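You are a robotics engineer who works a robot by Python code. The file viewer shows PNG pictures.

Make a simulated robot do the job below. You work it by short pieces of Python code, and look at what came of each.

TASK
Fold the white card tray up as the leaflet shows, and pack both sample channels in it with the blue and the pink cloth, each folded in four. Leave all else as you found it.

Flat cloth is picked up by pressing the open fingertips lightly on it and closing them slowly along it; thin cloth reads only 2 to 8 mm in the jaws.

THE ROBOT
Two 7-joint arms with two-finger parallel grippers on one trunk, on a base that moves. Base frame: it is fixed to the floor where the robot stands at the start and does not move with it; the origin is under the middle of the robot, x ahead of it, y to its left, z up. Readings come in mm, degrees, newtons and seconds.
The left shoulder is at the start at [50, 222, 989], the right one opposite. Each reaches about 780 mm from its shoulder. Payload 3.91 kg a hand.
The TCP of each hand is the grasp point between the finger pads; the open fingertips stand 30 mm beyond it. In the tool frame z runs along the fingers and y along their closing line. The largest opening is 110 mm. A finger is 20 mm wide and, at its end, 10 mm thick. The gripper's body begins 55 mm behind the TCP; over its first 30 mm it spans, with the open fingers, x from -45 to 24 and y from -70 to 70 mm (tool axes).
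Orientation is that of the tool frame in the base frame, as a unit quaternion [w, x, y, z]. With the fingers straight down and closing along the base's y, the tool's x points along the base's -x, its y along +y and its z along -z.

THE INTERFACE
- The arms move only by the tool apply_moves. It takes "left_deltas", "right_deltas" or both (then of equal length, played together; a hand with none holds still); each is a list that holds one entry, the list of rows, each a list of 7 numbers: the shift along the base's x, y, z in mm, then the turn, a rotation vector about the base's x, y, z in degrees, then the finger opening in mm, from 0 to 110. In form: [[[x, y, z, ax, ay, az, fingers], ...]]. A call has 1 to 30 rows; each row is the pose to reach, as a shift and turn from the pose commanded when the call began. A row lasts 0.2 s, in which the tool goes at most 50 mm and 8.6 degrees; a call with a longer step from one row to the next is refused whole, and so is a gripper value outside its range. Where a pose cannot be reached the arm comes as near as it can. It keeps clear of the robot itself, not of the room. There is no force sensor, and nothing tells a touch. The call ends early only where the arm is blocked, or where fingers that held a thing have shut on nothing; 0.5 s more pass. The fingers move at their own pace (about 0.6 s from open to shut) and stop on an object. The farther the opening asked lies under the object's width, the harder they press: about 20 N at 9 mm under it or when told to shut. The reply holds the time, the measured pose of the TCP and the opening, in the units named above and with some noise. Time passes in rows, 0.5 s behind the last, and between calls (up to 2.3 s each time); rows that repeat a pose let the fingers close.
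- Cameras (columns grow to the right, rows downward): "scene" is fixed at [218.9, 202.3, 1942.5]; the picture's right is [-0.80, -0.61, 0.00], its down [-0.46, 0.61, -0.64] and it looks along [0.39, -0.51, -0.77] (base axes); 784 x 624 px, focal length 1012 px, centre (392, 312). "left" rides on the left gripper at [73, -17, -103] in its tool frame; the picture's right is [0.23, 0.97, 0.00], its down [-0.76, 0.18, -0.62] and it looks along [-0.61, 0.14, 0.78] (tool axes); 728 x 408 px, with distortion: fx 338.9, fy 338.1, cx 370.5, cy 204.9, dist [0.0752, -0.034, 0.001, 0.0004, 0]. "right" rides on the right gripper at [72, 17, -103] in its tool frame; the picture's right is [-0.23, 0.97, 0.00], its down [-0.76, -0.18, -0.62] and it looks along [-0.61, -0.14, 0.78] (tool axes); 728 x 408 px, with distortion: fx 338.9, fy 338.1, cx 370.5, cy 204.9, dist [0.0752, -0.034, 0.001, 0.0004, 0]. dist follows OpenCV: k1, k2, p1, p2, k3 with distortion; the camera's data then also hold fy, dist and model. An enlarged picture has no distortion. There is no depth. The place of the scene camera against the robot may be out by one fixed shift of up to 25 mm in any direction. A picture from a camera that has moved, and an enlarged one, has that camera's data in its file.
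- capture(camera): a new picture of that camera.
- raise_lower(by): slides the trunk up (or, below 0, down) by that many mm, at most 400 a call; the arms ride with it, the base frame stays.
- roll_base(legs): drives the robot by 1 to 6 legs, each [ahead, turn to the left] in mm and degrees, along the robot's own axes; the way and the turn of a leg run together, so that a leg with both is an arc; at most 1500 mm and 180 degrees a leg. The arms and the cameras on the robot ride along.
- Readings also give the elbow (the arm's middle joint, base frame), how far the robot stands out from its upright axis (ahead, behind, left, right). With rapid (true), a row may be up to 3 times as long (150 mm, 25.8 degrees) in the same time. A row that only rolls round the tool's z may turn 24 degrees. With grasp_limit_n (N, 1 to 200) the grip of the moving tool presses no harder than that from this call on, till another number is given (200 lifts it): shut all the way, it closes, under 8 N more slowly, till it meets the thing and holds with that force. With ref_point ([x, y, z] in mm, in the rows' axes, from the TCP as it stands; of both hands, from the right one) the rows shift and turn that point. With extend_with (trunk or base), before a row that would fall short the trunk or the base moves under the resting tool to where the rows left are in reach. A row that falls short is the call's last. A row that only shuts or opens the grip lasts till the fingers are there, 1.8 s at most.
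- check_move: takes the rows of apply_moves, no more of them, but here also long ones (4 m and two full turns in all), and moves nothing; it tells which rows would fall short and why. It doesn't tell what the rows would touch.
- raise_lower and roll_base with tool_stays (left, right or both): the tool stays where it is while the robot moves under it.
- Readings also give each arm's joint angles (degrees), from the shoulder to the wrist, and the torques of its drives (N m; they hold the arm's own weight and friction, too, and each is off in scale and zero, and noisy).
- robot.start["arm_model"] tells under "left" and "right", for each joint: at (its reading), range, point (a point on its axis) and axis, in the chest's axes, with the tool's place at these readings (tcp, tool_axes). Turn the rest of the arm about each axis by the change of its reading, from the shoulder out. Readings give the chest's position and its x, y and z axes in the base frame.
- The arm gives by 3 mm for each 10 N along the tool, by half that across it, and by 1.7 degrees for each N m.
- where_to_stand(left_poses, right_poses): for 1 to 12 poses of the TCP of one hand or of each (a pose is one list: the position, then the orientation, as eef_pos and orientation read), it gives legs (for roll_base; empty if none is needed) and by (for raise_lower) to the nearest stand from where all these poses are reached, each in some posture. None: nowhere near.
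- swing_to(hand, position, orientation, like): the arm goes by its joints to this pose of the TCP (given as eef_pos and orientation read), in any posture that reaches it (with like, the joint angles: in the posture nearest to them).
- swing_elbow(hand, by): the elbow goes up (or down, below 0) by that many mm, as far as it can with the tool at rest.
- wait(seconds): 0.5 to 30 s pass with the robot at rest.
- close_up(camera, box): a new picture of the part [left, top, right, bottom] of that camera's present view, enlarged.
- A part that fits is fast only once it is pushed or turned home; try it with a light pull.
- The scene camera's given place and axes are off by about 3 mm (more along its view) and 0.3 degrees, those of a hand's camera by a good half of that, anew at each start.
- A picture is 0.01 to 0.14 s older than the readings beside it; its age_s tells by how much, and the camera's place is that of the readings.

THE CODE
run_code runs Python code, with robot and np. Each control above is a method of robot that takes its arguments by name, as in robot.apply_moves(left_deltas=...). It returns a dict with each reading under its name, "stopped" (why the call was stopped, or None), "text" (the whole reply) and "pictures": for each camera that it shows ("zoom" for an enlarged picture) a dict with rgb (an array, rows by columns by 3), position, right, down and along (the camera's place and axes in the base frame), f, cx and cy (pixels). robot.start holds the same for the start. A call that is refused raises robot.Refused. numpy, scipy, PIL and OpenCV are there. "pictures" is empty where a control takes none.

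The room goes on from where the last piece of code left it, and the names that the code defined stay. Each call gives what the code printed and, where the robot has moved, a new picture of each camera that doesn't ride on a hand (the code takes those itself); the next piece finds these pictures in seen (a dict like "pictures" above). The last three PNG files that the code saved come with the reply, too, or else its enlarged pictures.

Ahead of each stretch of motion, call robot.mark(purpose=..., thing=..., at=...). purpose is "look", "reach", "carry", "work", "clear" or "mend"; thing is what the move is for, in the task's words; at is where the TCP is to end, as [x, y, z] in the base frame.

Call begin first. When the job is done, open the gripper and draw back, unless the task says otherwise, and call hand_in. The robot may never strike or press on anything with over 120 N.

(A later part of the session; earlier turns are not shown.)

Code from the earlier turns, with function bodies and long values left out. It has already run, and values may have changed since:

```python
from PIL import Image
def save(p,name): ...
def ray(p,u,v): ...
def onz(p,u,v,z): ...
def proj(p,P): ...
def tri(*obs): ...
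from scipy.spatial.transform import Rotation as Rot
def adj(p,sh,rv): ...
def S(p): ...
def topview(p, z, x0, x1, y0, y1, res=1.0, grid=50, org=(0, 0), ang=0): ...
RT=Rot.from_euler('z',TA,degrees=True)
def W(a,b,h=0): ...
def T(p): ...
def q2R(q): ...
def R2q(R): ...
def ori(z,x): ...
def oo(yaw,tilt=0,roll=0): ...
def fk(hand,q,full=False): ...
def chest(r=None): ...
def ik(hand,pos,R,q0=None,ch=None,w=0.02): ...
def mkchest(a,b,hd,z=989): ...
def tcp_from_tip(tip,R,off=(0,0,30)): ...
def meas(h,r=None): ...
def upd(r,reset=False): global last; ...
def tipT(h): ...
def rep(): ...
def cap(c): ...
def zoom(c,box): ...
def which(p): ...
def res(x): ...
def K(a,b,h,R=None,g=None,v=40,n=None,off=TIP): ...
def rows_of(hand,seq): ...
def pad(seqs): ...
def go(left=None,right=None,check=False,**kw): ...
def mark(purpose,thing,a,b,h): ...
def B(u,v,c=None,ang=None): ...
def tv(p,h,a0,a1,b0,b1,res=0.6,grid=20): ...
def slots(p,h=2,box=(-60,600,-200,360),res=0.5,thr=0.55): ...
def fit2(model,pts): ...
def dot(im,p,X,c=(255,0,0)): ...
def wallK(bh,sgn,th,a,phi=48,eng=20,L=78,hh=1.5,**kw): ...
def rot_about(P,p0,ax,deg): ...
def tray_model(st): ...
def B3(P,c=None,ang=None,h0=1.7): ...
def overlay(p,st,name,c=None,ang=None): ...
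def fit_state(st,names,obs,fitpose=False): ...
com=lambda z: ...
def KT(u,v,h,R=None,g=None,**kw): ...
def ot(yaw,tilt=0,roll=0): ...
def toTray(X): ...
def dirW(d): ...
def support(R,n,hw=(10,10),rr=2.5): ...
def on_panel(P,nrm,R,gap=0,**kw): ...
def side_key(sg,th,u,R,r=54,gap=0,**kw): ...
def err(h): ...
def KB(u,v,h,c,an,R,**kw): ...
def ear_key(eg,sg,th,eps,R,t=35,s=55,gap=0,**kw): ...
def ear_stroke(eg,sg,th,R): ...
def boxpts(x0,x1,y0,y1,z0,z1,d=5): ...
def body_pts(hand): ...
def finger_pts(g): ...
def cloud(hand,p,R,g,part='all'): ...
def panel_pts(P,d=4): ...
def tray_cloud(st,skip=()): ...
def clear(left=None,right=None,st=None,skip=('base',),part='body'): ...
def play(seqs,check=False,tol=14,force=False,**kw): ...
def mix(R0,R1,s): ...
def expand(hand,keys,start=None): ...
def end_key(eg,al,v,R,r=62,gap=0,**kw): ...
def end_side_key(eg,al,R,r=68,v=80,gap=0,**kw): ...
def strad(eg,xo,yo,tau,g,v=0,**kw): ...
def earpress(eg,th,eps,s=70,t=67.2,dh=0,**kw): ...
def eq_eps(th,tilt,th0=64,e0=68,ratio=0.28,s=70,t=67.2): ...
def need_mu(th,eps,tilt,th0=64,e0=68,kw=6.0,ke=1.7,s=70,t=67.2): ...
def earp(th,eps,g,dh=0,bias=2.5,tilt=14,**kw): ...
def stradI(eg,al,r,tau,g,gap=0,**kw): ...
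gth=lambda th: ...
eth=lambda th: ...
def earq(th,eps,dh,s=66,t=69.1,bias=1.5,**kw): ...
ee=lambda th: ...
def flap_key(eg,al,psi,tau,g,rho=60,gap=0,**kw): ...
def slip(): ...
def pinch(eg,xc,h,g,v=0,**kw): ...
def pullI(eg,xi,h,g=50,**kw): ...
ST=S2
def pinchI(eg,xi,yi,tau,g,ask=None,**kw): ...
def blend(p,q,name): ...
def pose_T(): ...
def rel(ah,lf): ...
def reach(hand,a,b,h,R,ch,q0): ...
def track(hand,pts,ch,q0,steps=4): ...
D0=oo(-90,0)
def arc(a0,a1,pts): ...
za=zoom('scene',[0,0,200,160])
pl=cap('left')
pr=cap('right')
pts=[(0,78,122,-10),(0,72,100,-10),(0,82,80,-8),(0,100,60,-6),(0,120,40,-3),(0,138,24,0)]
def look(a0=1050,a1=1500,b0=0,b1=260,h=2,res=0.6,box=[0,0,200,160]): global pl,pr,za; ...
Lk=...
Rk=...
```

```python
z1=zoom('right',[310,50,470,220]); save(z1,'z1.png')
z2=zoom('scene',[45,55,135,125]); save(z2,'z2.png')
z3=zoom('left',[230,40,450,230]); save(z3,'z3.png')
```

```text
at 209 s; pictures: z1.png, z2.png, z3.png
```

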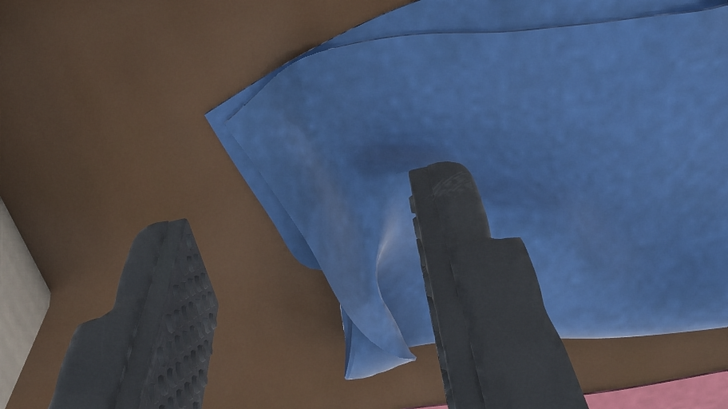

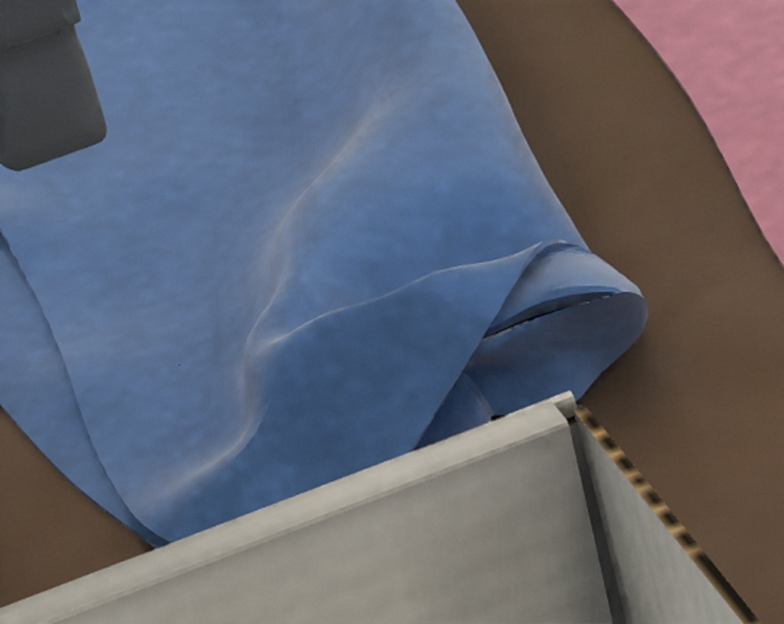

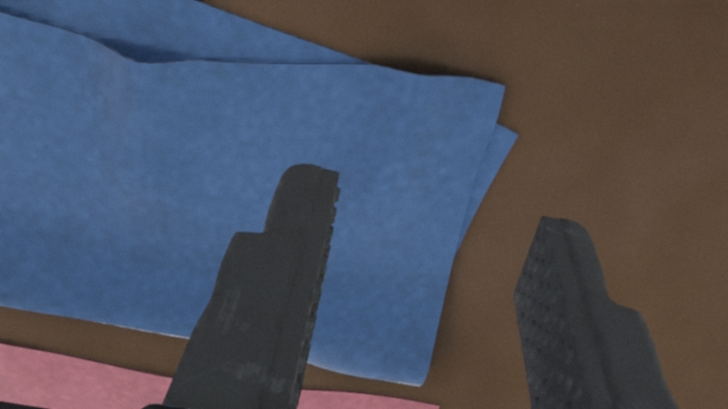

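```python
def Rb(t,R=None): return RT*Rot.from_euler('y',t,degrees=True)*RT.inv()*(R if R is not None else D0)
Lk=[K(1428,110,45,Rb(4.5),32,n=2),K(1428,102,14,n=1),K(1428,102,5,n=1),K(1428,102,0,n=1),1]
Rk=[K(1178,92,50,D0,10,n=3),K(1185,80,16,g=6,n=1),K(1185,80,3,n=1),1]
clear(Lk,Rk)
mark('reach','blue cloth',1428,102,30)
go(left=Lk,right=Rk); rep()
look(res=0.55,b0=-10,b1=220)
```

```text
hand-hand [139, 134, 118, 110, 109, 109]
left body height 79 body-tray []
right body height 88 body-tray []
left tip [1427.9  102.     1.9] err [-0.2  0.1  1.9] [-0.2 -0.1  0. ] gap 32.3 q [90, 52, -117, 80, 100, -61, 26] tq [10.55, -0.36, 5.03, 0.45, 0.12, 0.06, -0.02]
right tip [1185.8   80.2    4. ] err [0.8 0.3 1. ] [-0.1 -0.1 -0.2] gap 5.3 q [81, -18, -112, 32, 102, -72, 49] tq [14.5, -0.61, 3.78, -1.5, -0.14, 0.06, 0.01]
stopped None clock 210.9 chest [1651.9, -148.2, 1156.9]
at 211 s; pictures: scene, za.png, lr.png, t.png
```

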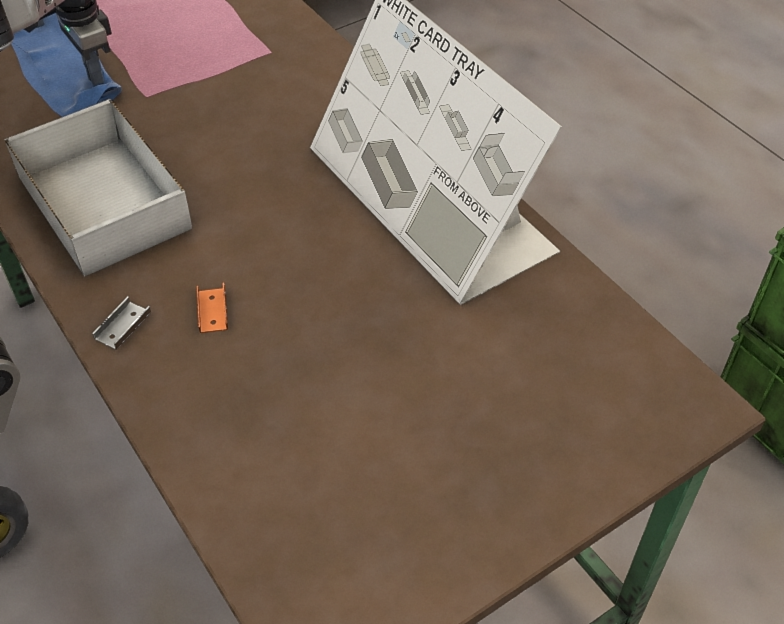

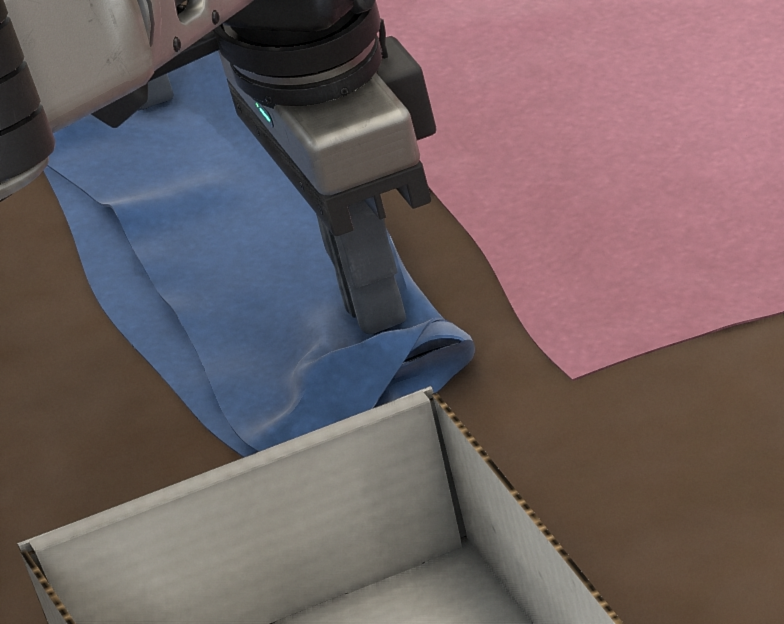

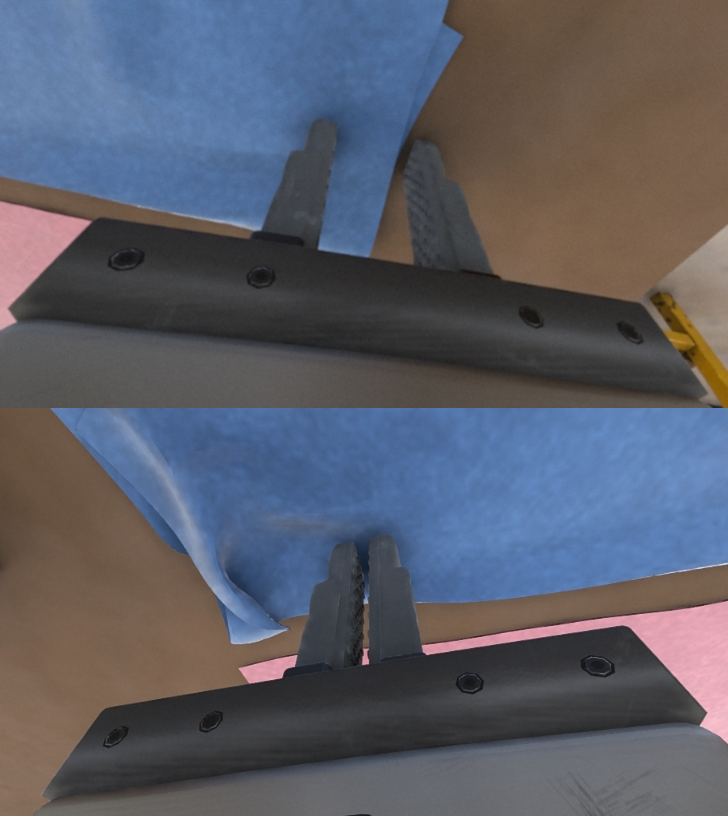

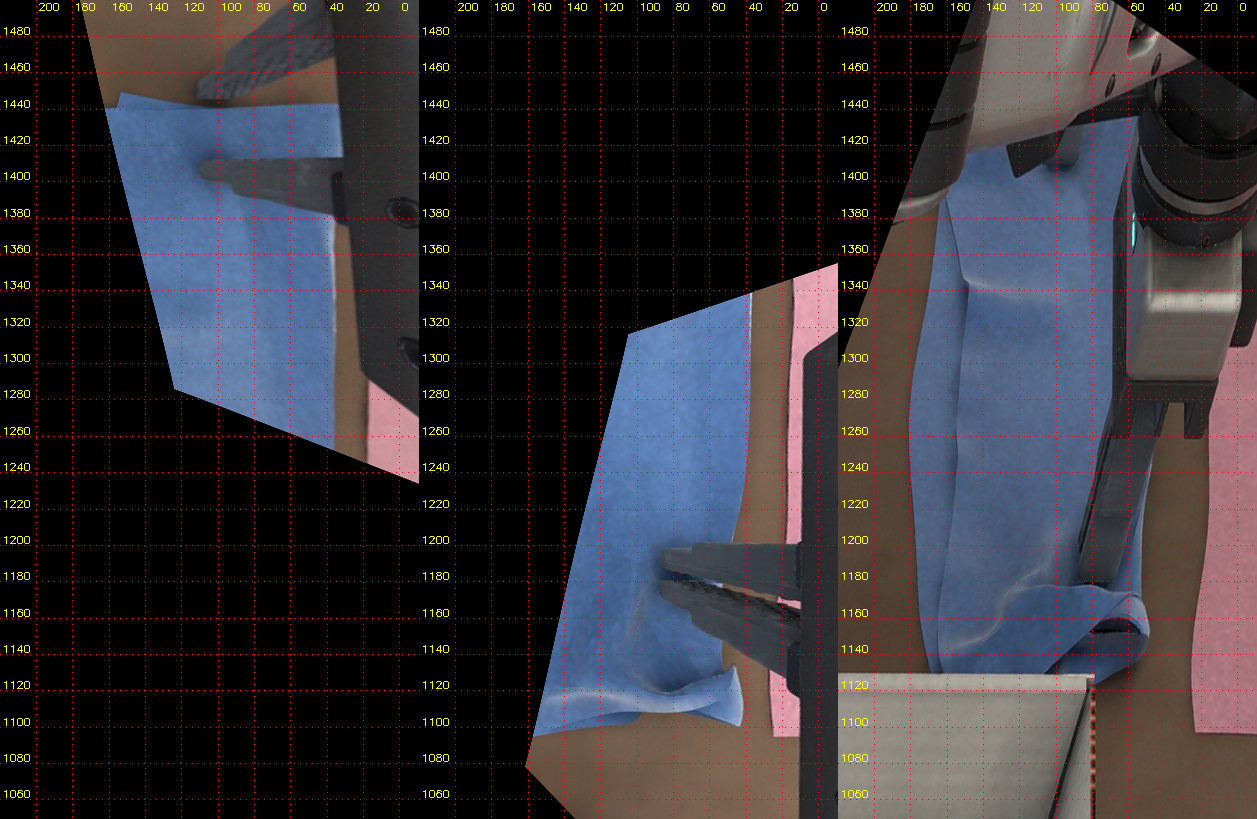

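```python
Lk=[K(1414.5,102,0.5,Rb(9),5,n=7),K(1414.5,102,1,g=0,n=1),1]
Rk=[K(1138,80,3.5,Rb(0.7),100,n=8),1]
mark('work','blue cloth',1414,102,31)
go(left=Lk,right=Rk); rep()
look(res=0.55,b0=-10,b1=220)
```

```text
left tip [1411.6  101.7    3.4] err [-2.8 -0.1  2.4] [-0.4  0.2 -0.1] gap 8.0 q [89, 53, -115, 80, 103, -60, 23] tq [9.24, 1.6, 4.48, -0.65, -0.43, -0.15, 0.03]
right tip [1140.2   80.9    4.9] err [2.  0.8 1.4] [ 0.1 -0.4 -0. ] gap 98.8 q [85, -8, -115, 48, 103, -70, 53] tq [14.54, 2.01, 3.66, -2.38, -0.64, -0.5, -0.05]
stopped None clock 213.0 chest [1652.0, -148.0, 1156.3]
at 213 s; pictures: scene, za.png, lr.png, t.png
```

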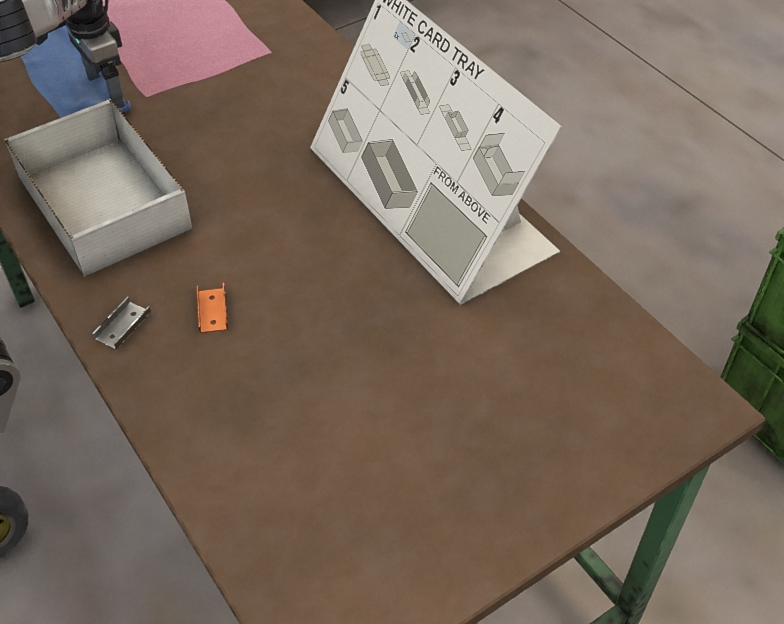

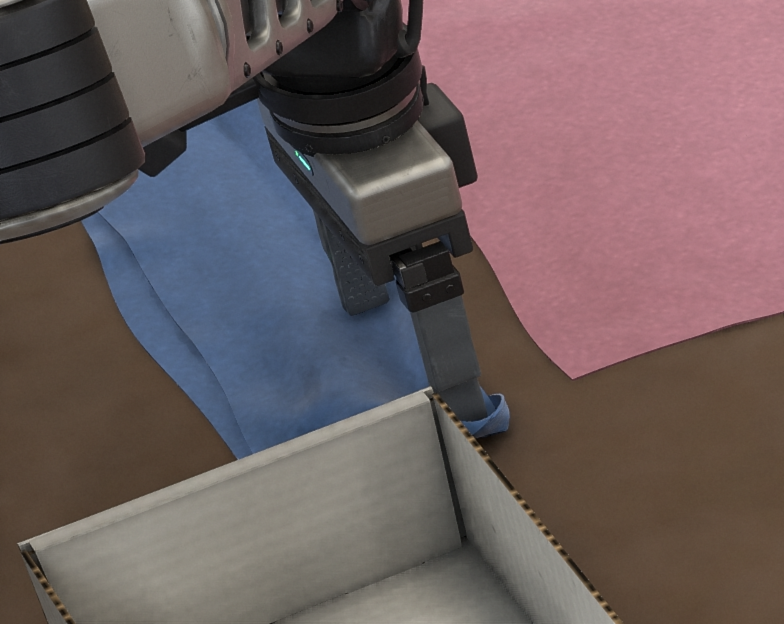

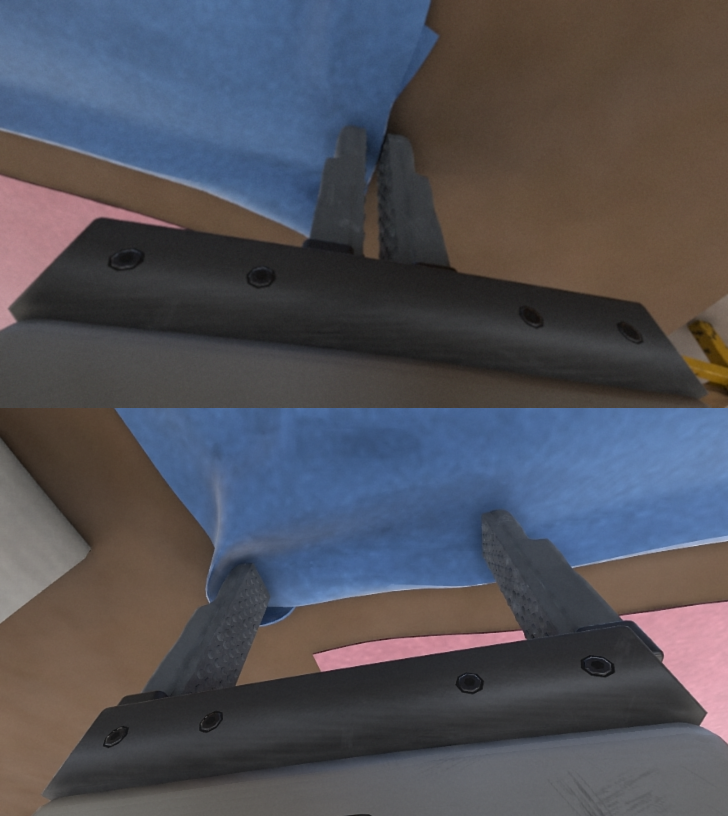

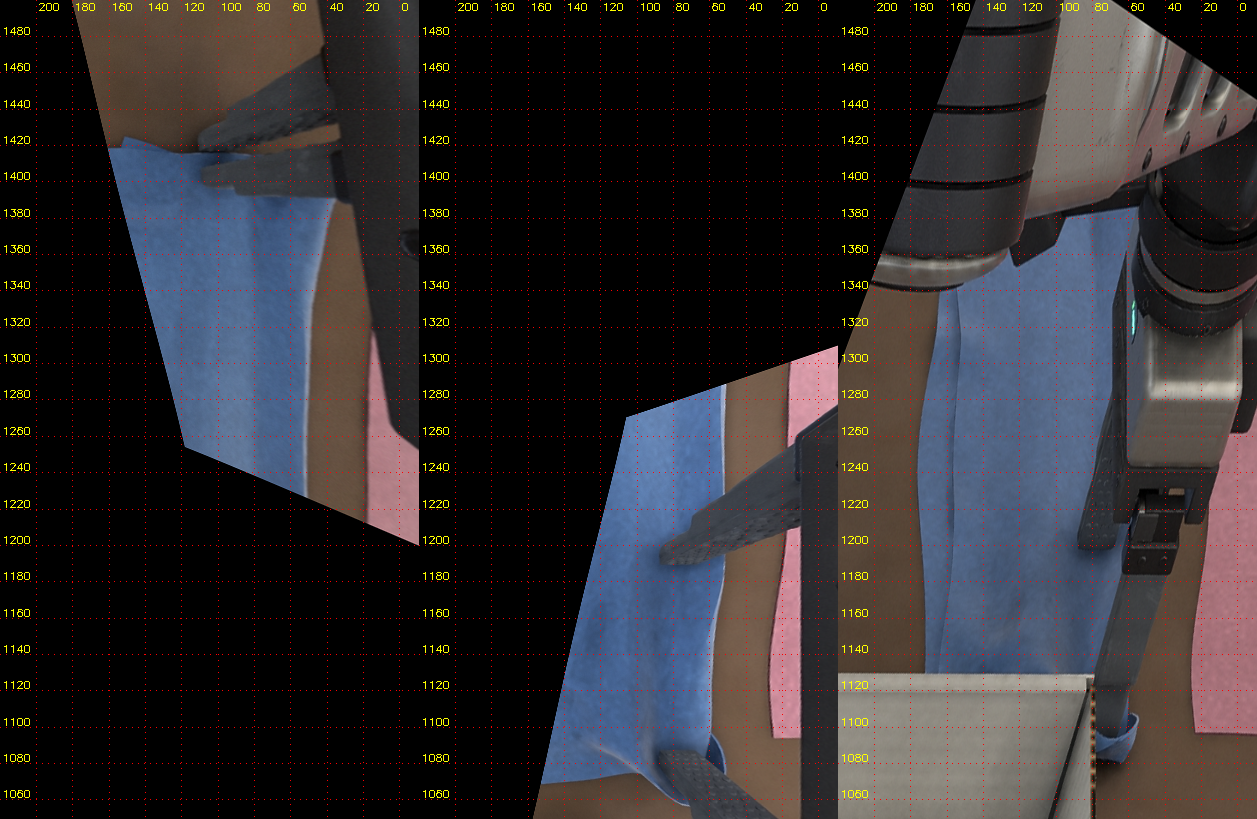

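```python
z1=zoom('left',[310,90,440,190]); save(z1,'z1.png')
z2=zoom('right',[170,100,330,240]); save(z2,'z2.png')
z3=zoom('scene',[85,75,155,130]); save(z3,'z3.png')
```

```text
at 213 s; pictures: z1.png, z2.png, z3.png
```

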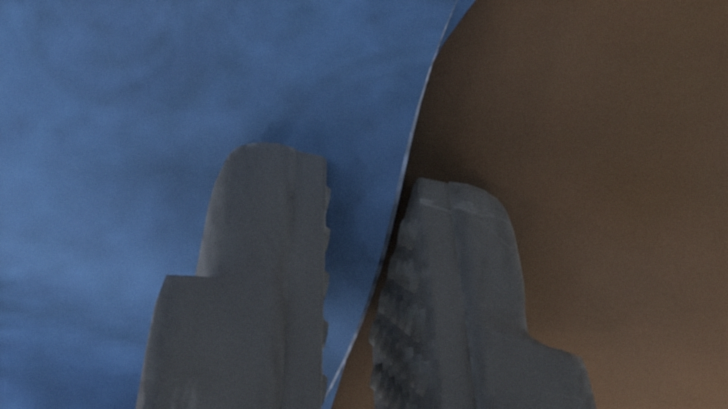

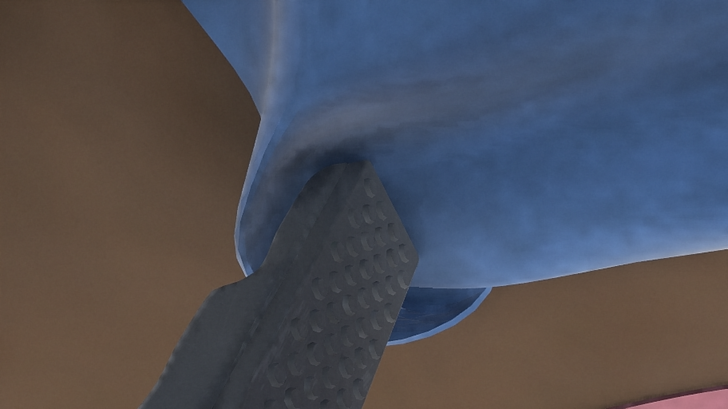

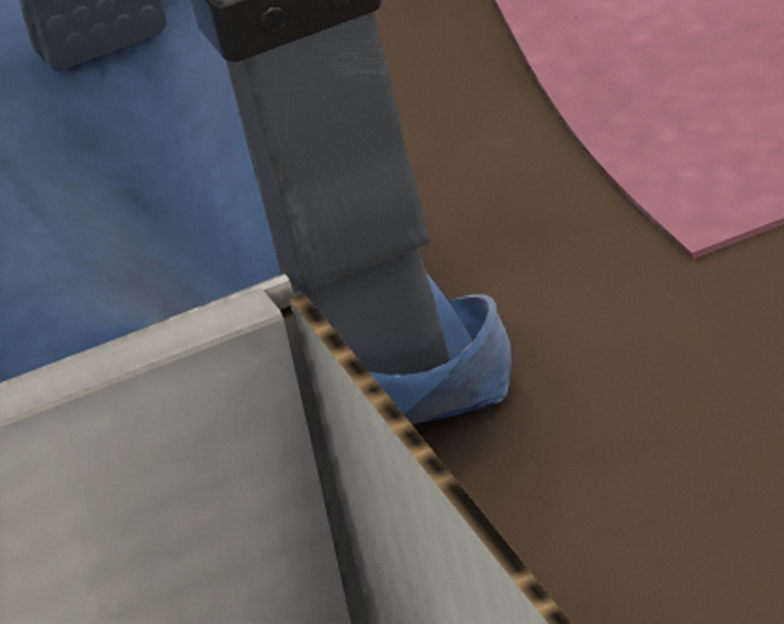

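```python
Rk=[K(1136,80,10,D0,100,n=1),K(1122,80,12,n=1),K(1108,80,16,n=1),K(1100,95,60,g=70,n=1),K(1085,130,105,g=45,n=1),K(985,235,130,oo(-90,10),40,n=4)]
Lk=[3,K(1413,102,16,Rb(6),22,n=1),K(1401,102,16,Rb(4.5),38,n=1),1]
clear(Lk,Rk)
mark('mend','blue cloth',1401,102,46)
go(left=Lk,right=Rk); rep()
look(res=0.55,b0=-10,b1=220,a0=1030,a1=1480)
```

```text
hand-hand [152, 166, 180, 178, 170, 179, 189, 215, 244, 275, 309]
left body height 74 body-tray []
right body height 95 body-tray []
left tip [1400.7  102.    16.8] err [-0.3  0.   0.8] [0.  0.  0.2] gap 37.6 q [92, 50, -117, 83, 99, -63, 30] tq [11.77, -0.55, 5.61, 0.16, -0.12, 0.04, -0.01]
right tip [985.6 235.1 130.9] err [0.6 0.3 0.9] [-0.3 -0.1 -0.1] gap 41.0 q [116, 35, -120, 128, 88, -66, 89] tq [9.81, -0.05, 5.35, -1.39, -0.31, 0.07, 0.06]
stopped None clock 215.7 chest [1652.1, -148.5, 1156.7]
at 216 s; pictures: scene, za.png, lr.png, t.png
```

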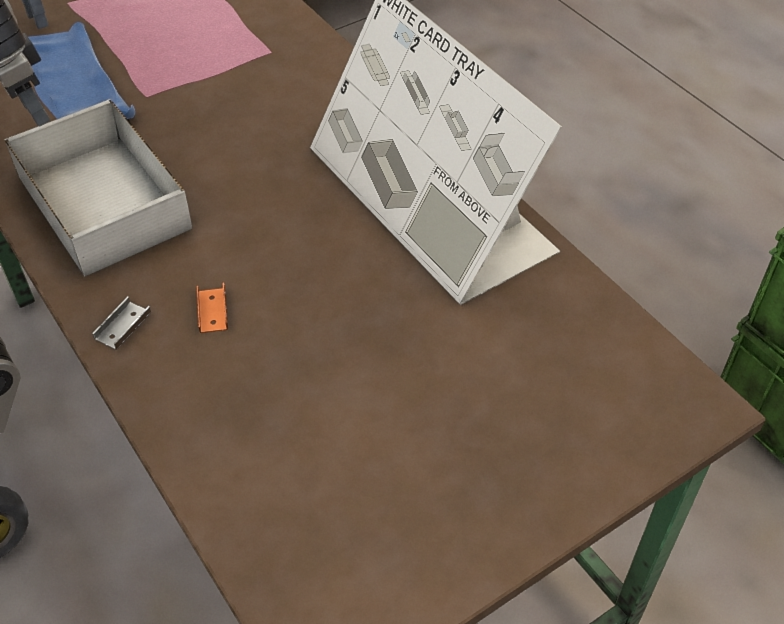

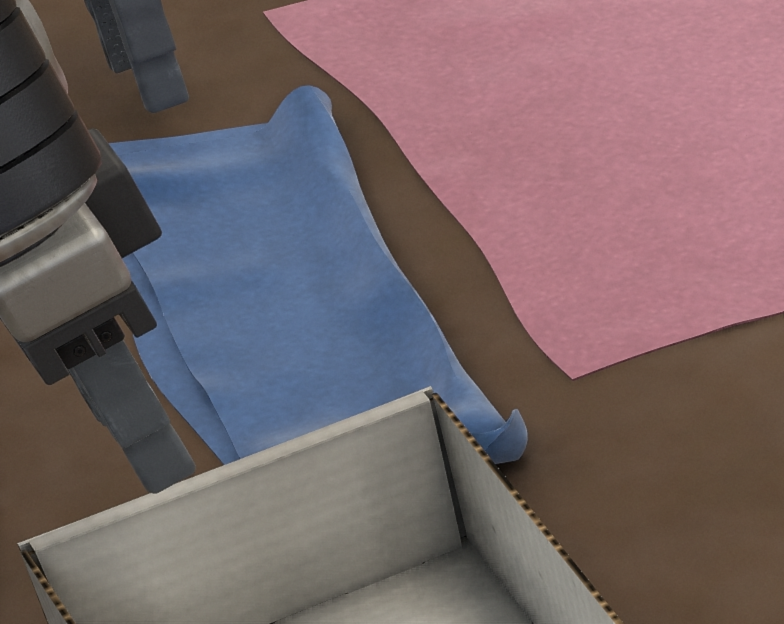

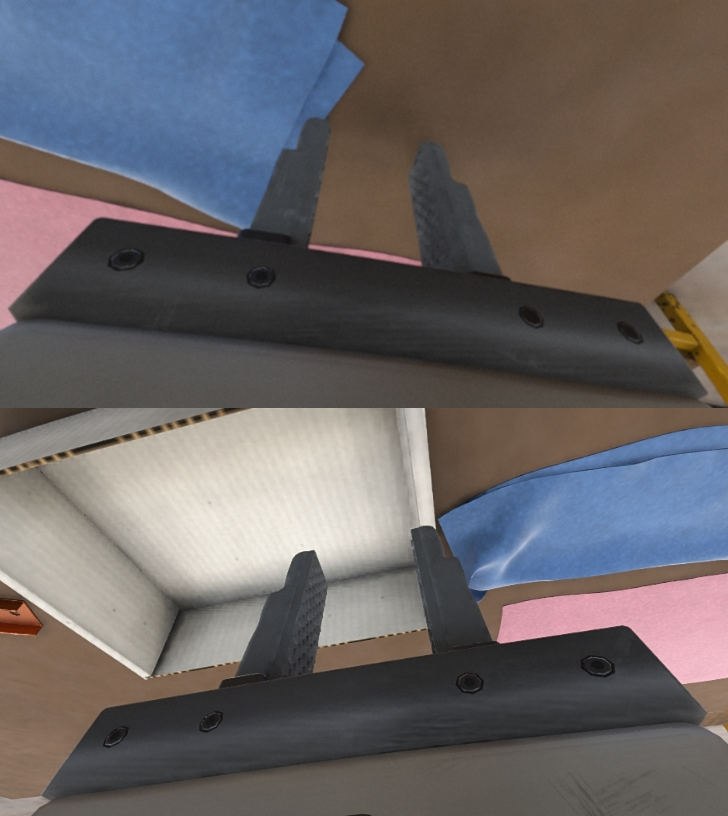

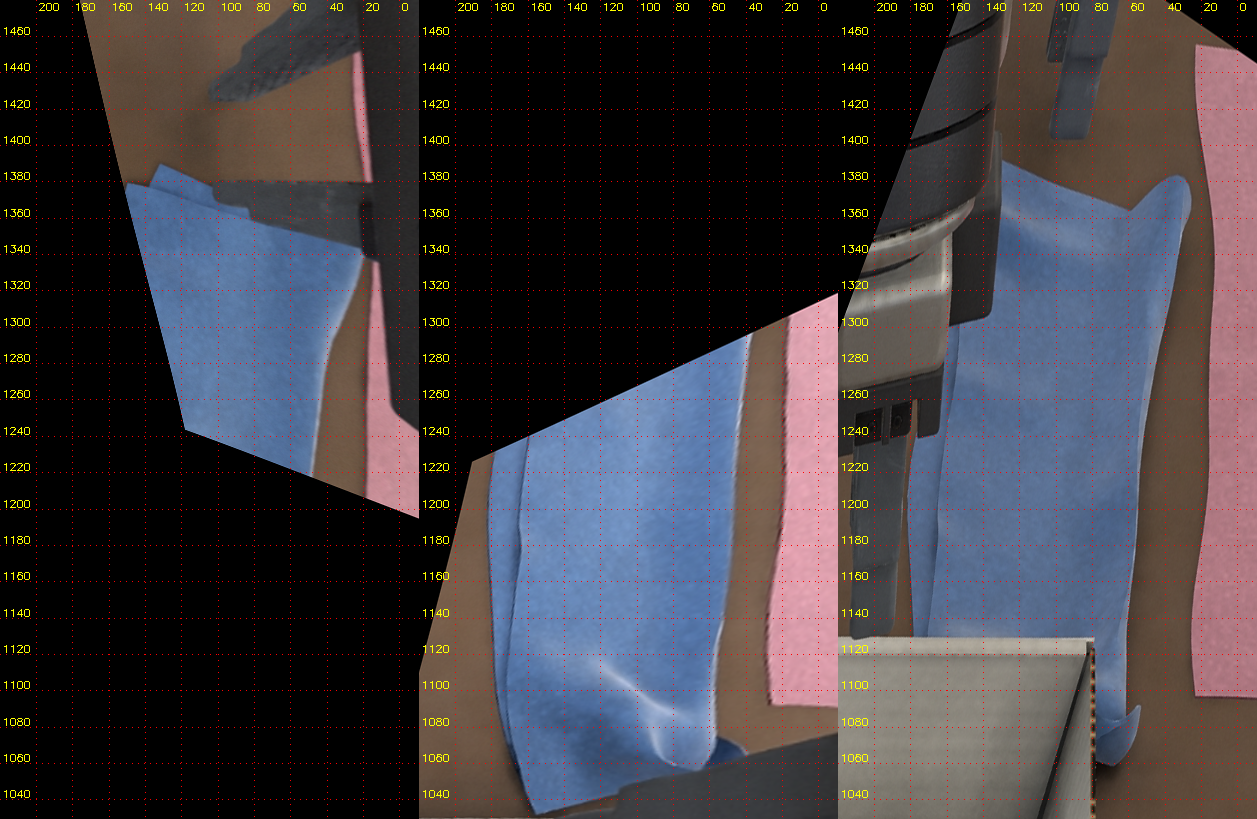

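```python
def Rt(yaw,t): 
    R=oo(yaw); ax=R.apply([1,0,0]); return Rot.from_rotvec(ax*np.radians(t))*R
print((Rt(-90,5)*Rb(5).inv()).magnitude())
go(left=[K(1378,101,30,Rt(-98,4.5),38,n=1),K(1352,99,16,Rt(-106,4.5),38,n=1)]); rep()
look(res=0.3,b0=20,b1=180,a0=1290,a1=1430)
```

```text
1.5540063044689707e-17
left tip [1351.7   98.8   16.6] err [-0.3 -0.2  0.6] [ 0.1 -0.  -0.1] gap 37.6 q [91, 44, -115, 83, 98, -64, 21] tq [12.1, 0.52, 5.91, 0.13, -0.09, 0.1, -0.02]
right tip [986.  235.2 130.8] err [1.  0.3 0.8] [-0.1 -0.1 -0.1] gap 41.0 q [116, 34, -120, 128, 88, -66, 89] tq [10.34, -0.01, 5.46, -1.27, -0.31, 0.08, 0.01]
stopped None clock 216.6 chest [1652.0, -148.3, 1156.7]
at 217 s; pictures: scene, za.png, lr.png, t.png
```

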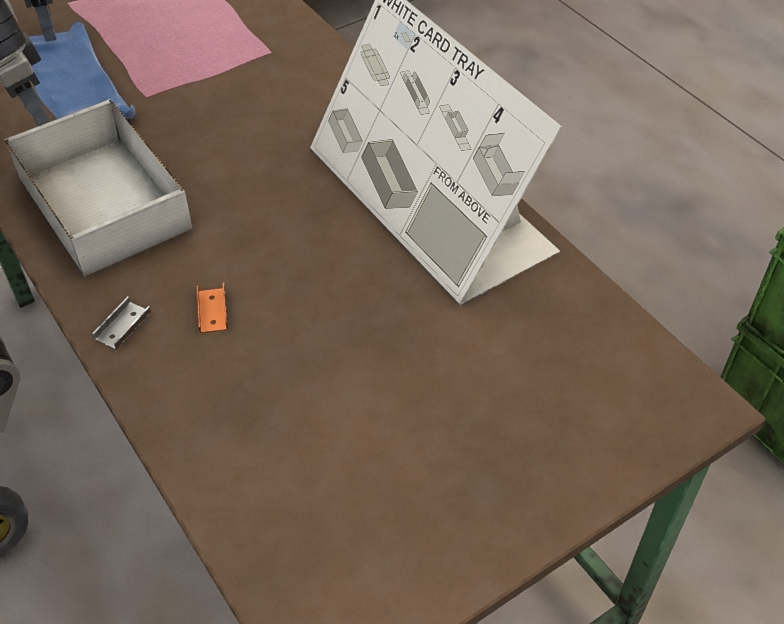

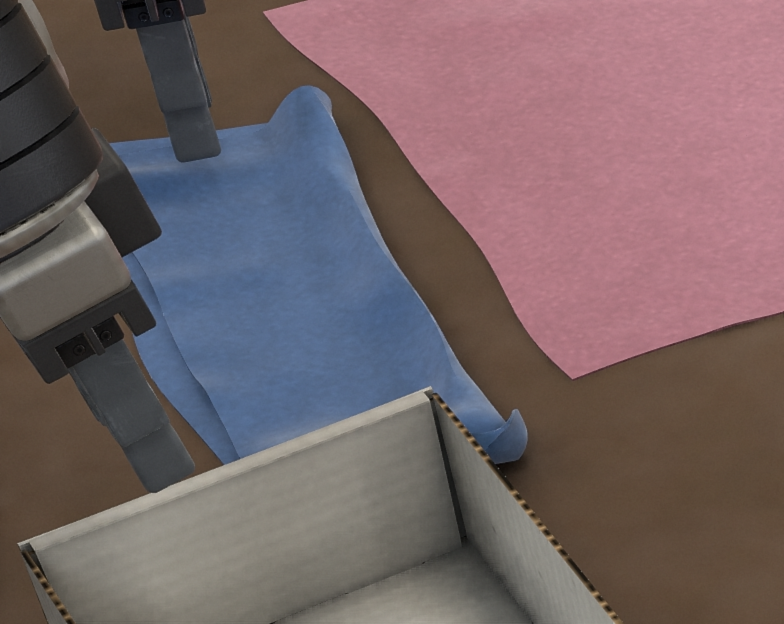

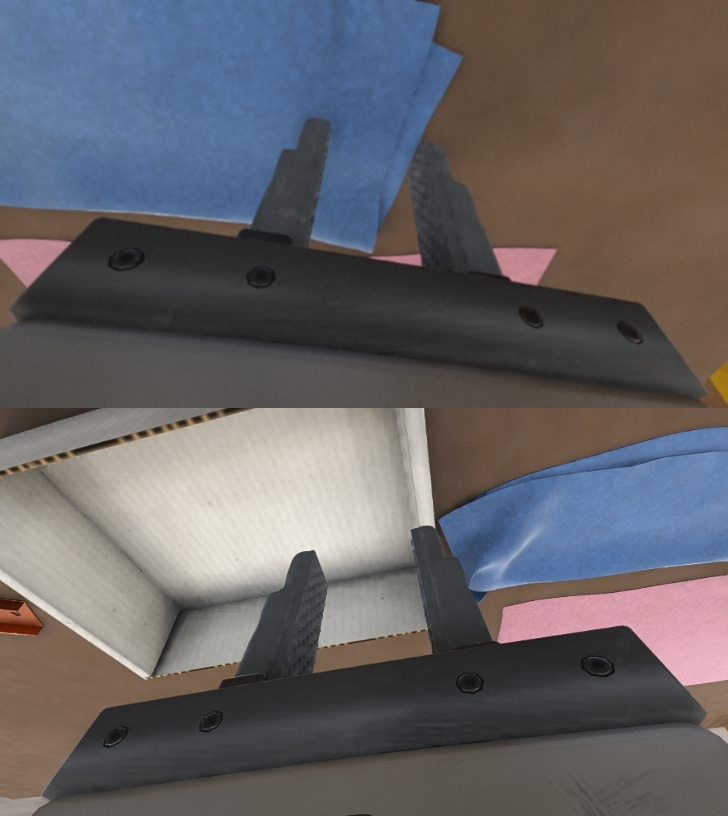

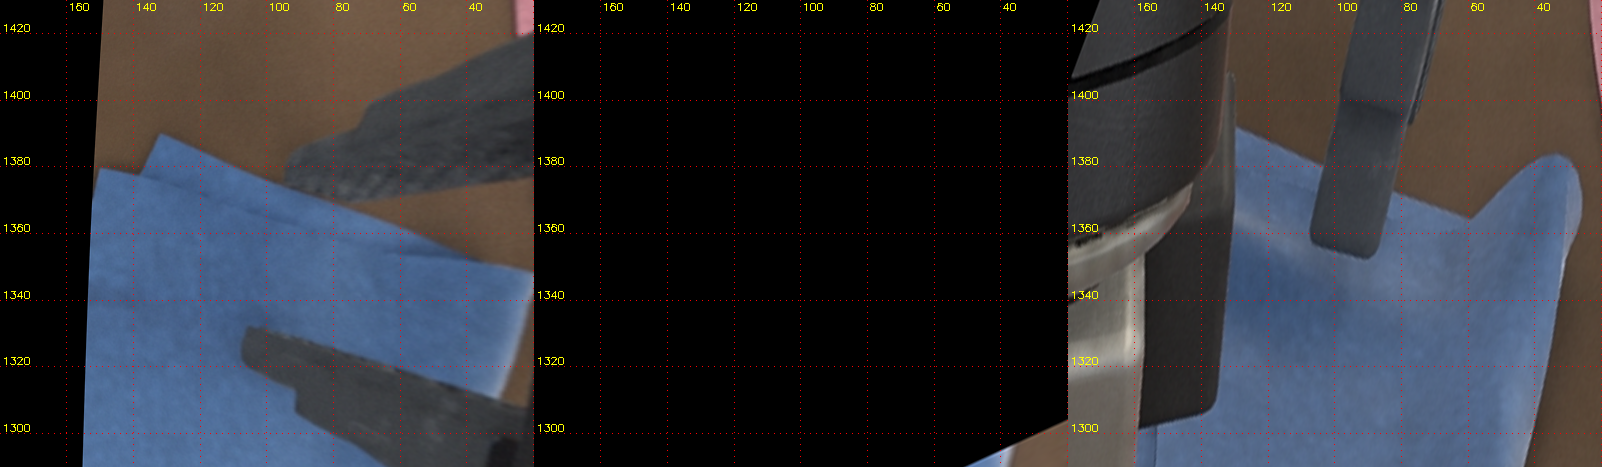

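```python
n=np.array([np.cos(np.radians(-20)),np.sin(np.radians(-20))]); c0=np.array([1375,89])-21*n; c1=c0-18.5*n
mark('work','blue cloth',*c1,31)
go(left=[K(*c0,6,Rt(-110,4.2),42,n=1),K(*c0,0,n=1),1,K(*c1,0.5,Rt(-110,8),5,n=8),K(*c1,1,g=0,n=1)]); rep()
look(res=0.3,b0=20,b1=180,a0=1290,a1=1430)
z1=zoom('left',[290,70,460,200]); save(z1,'z1.png')
```

```text
left tip [1335.5  101.3    5.6] err [-2.3 -1.   4.6] [-0.5  0.2 -0.2] gap 2.7 q [89, 43, -114, 81, 102, -62, 14] tq [8.75, 0.2, 3.49, -0.3, -0.27, -0.2, -0.06]
right tip [985.3 235.7 130.9] err [0.3 0.8 0.9] [-0.1 -0.1 -0.1] gap 41.0 q [116, 34, -120, 128, 88, -66, 89] tq [10.41, 0.76, 5.63, -1.14, -0.29, 0.08, 0.01]
stopped None clock 219.6 chest [1651.5, -147.7, 1157.3]
at 220 s; pictures: scene, lr.png, t.png, z1.png
```

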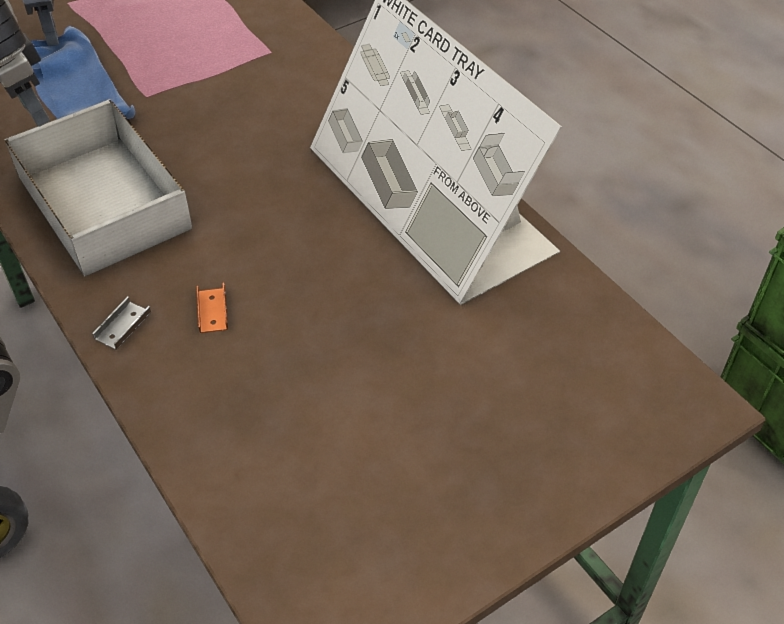

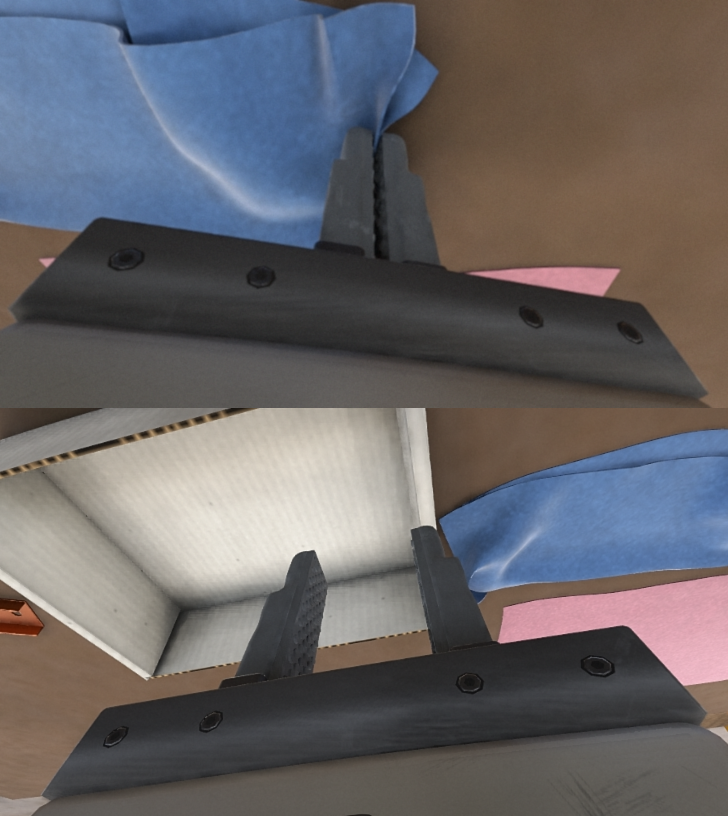

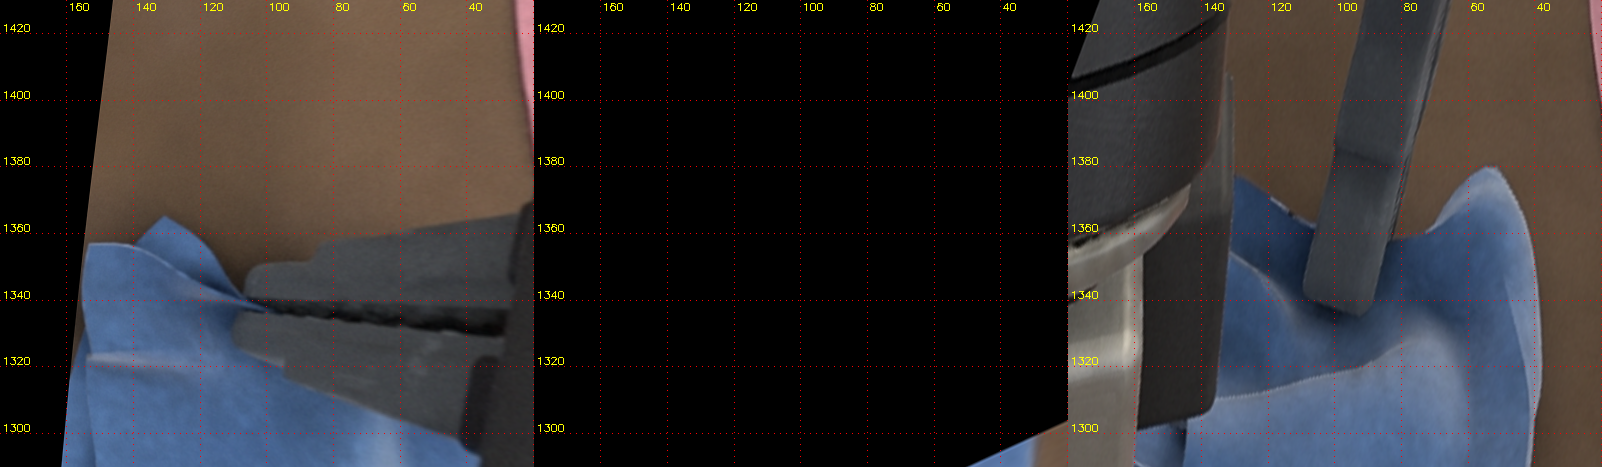

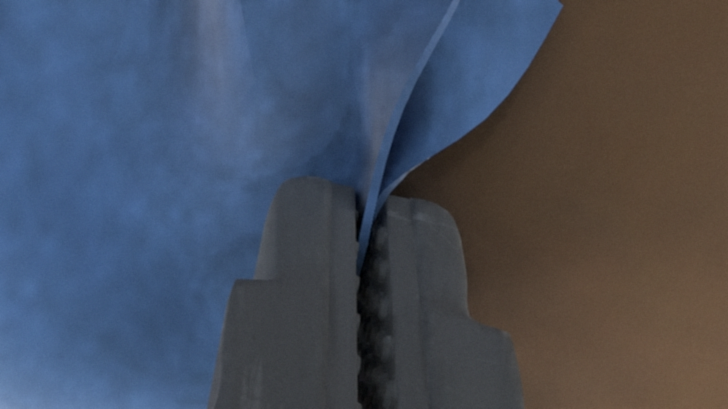

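```python
go(left=[K(1342,101,14,Rt(-106,6),n=1),K(1365,104,22,Rt(-99,4),n=1),K(1395,108,28,Rt(-93,2),n=1),K(1420,110,34,Rt(-90,0),n=1)]); rep()
look(res=0.55,b0=-10,b1=220,a0=1030,a1=1480)
```

```text
left tip [1419.7  109.9   35.4] err [-0.3 -0.1  1.4] [-0.1  0.1 -0.4] gap 2.7 q [96, 52, -119, 87, 96, -66, 33] tq [11.26, -1.09, 5.78, -0.51, -0.09, -0.02, -0.04]
right tip [985.6 235.5 131. ] err [0.6 0.6 1. ] [-0.1 -0.1 -0.1] gap 41.0 q [116, 35, -119, 128, 88, -66, 89] tq [10.58, 0.76, 5.67, -1.15, -0.28, 0.06, 0.0]
stopped None clock 221.0 chest [1651.7, -148.4, 1156.8]
at 221 s; pictures: scene, za.png, lr.png, t.png
```

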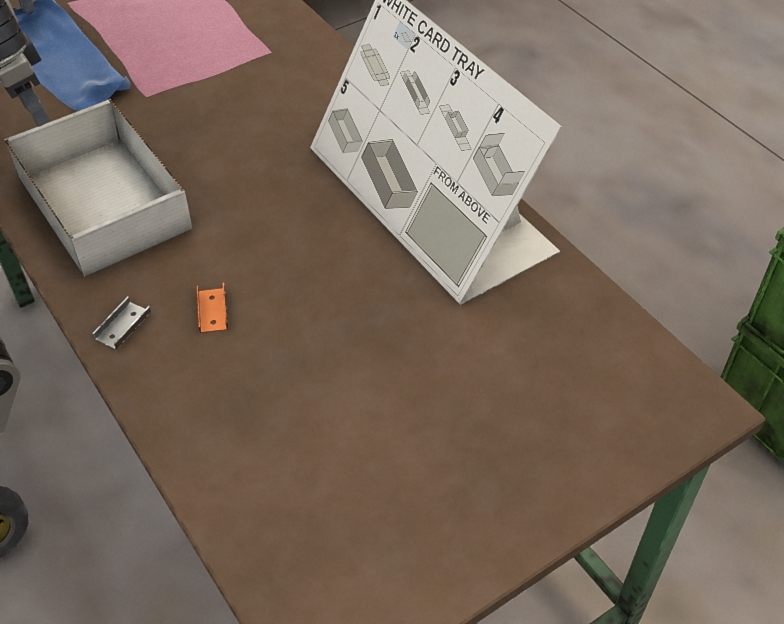

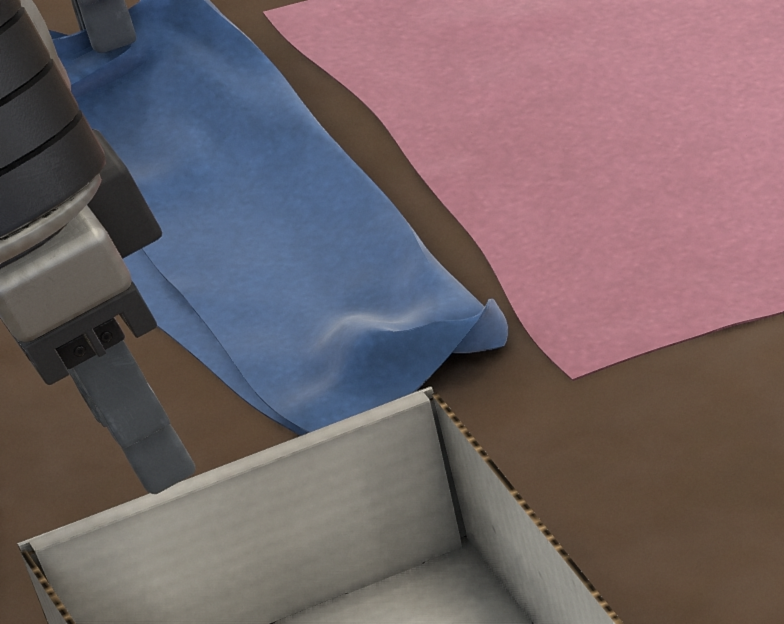

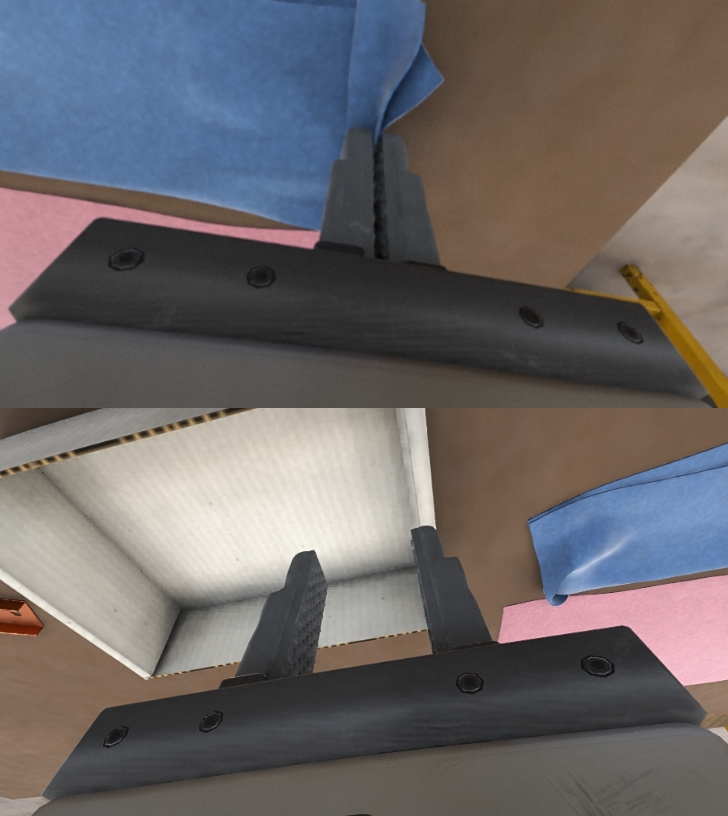

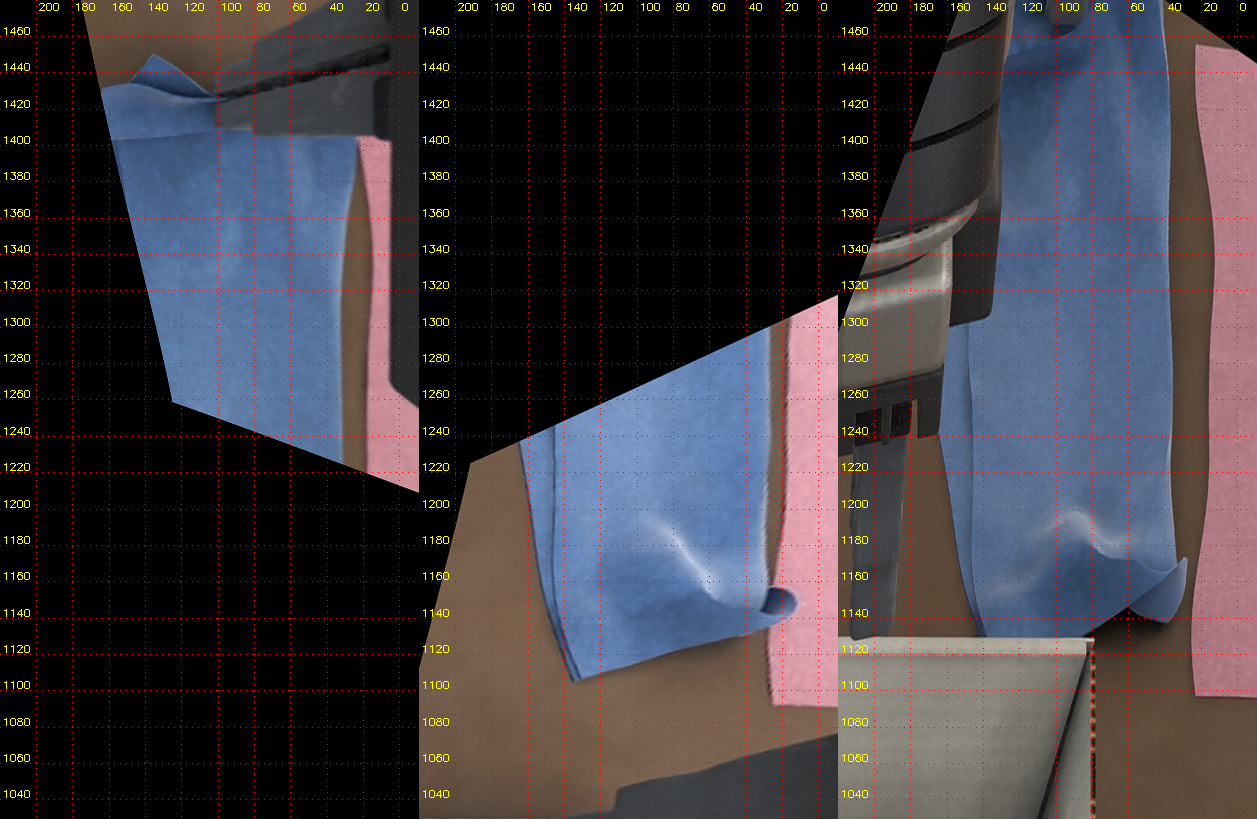

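```python
pts=[(1402,109,60,0,-90),(1374,107,90,-3,-90),(1342,105,118,-6,-89),(1307,103,136,-9,-88),(1272,101,136,-12,-87),(1237,99,114,-15,-86),(1203,97,86,-18,-85),(1172,95,58,-18,-85),(1148,93,34,-18,-85)]
Lk=[K(a,b,h,Rt(y,t),n=1) for a,b,h,t,y in pts]
ST2=dict(ST) if isinstance(ST,dict) else ST
clear(Lk+[K(1128,92,14,n=1)],None,ST)
mark('work','blue cloth',1125,92,44)
go(left=Lk); rep()
look(res=0.45,b0=-10,b1=200,a0=1060,a1=1360)
```

```text
hand-hand [292, 259, 226, 190, 147, 104, 66, 47, 53, 47]
left body height 73 body-tray [178, 162, 150, 141, 125, 99, 79, 62, 35, 10]
left tip [1147.6   92.8   35.2] err [-0.4 -0.   1.2] [-0.4  0.1 -0.1] gap 2.7 q [91, -1, -117, 60, 97, -83, 65] tq [14.13, 0.64, 4.83, -0.83, -0.29, -0.16, -0.05]
right tip [985.7 235.7 131.1] err [0.8 0.7 1.1] [-0.1  0.1 -0.1] gap 41.0 q [116, 35, -119, 128, 88, -66, 89] tq [9.85, 0.82, 5.53, -1.23, -0.32, 0.13, 0.01]
stopped None clock 223.3 chest [1651.9, -148.3, 1156.0]
at 224 s; pictures: scene, za.png, lr.png, t.png
```

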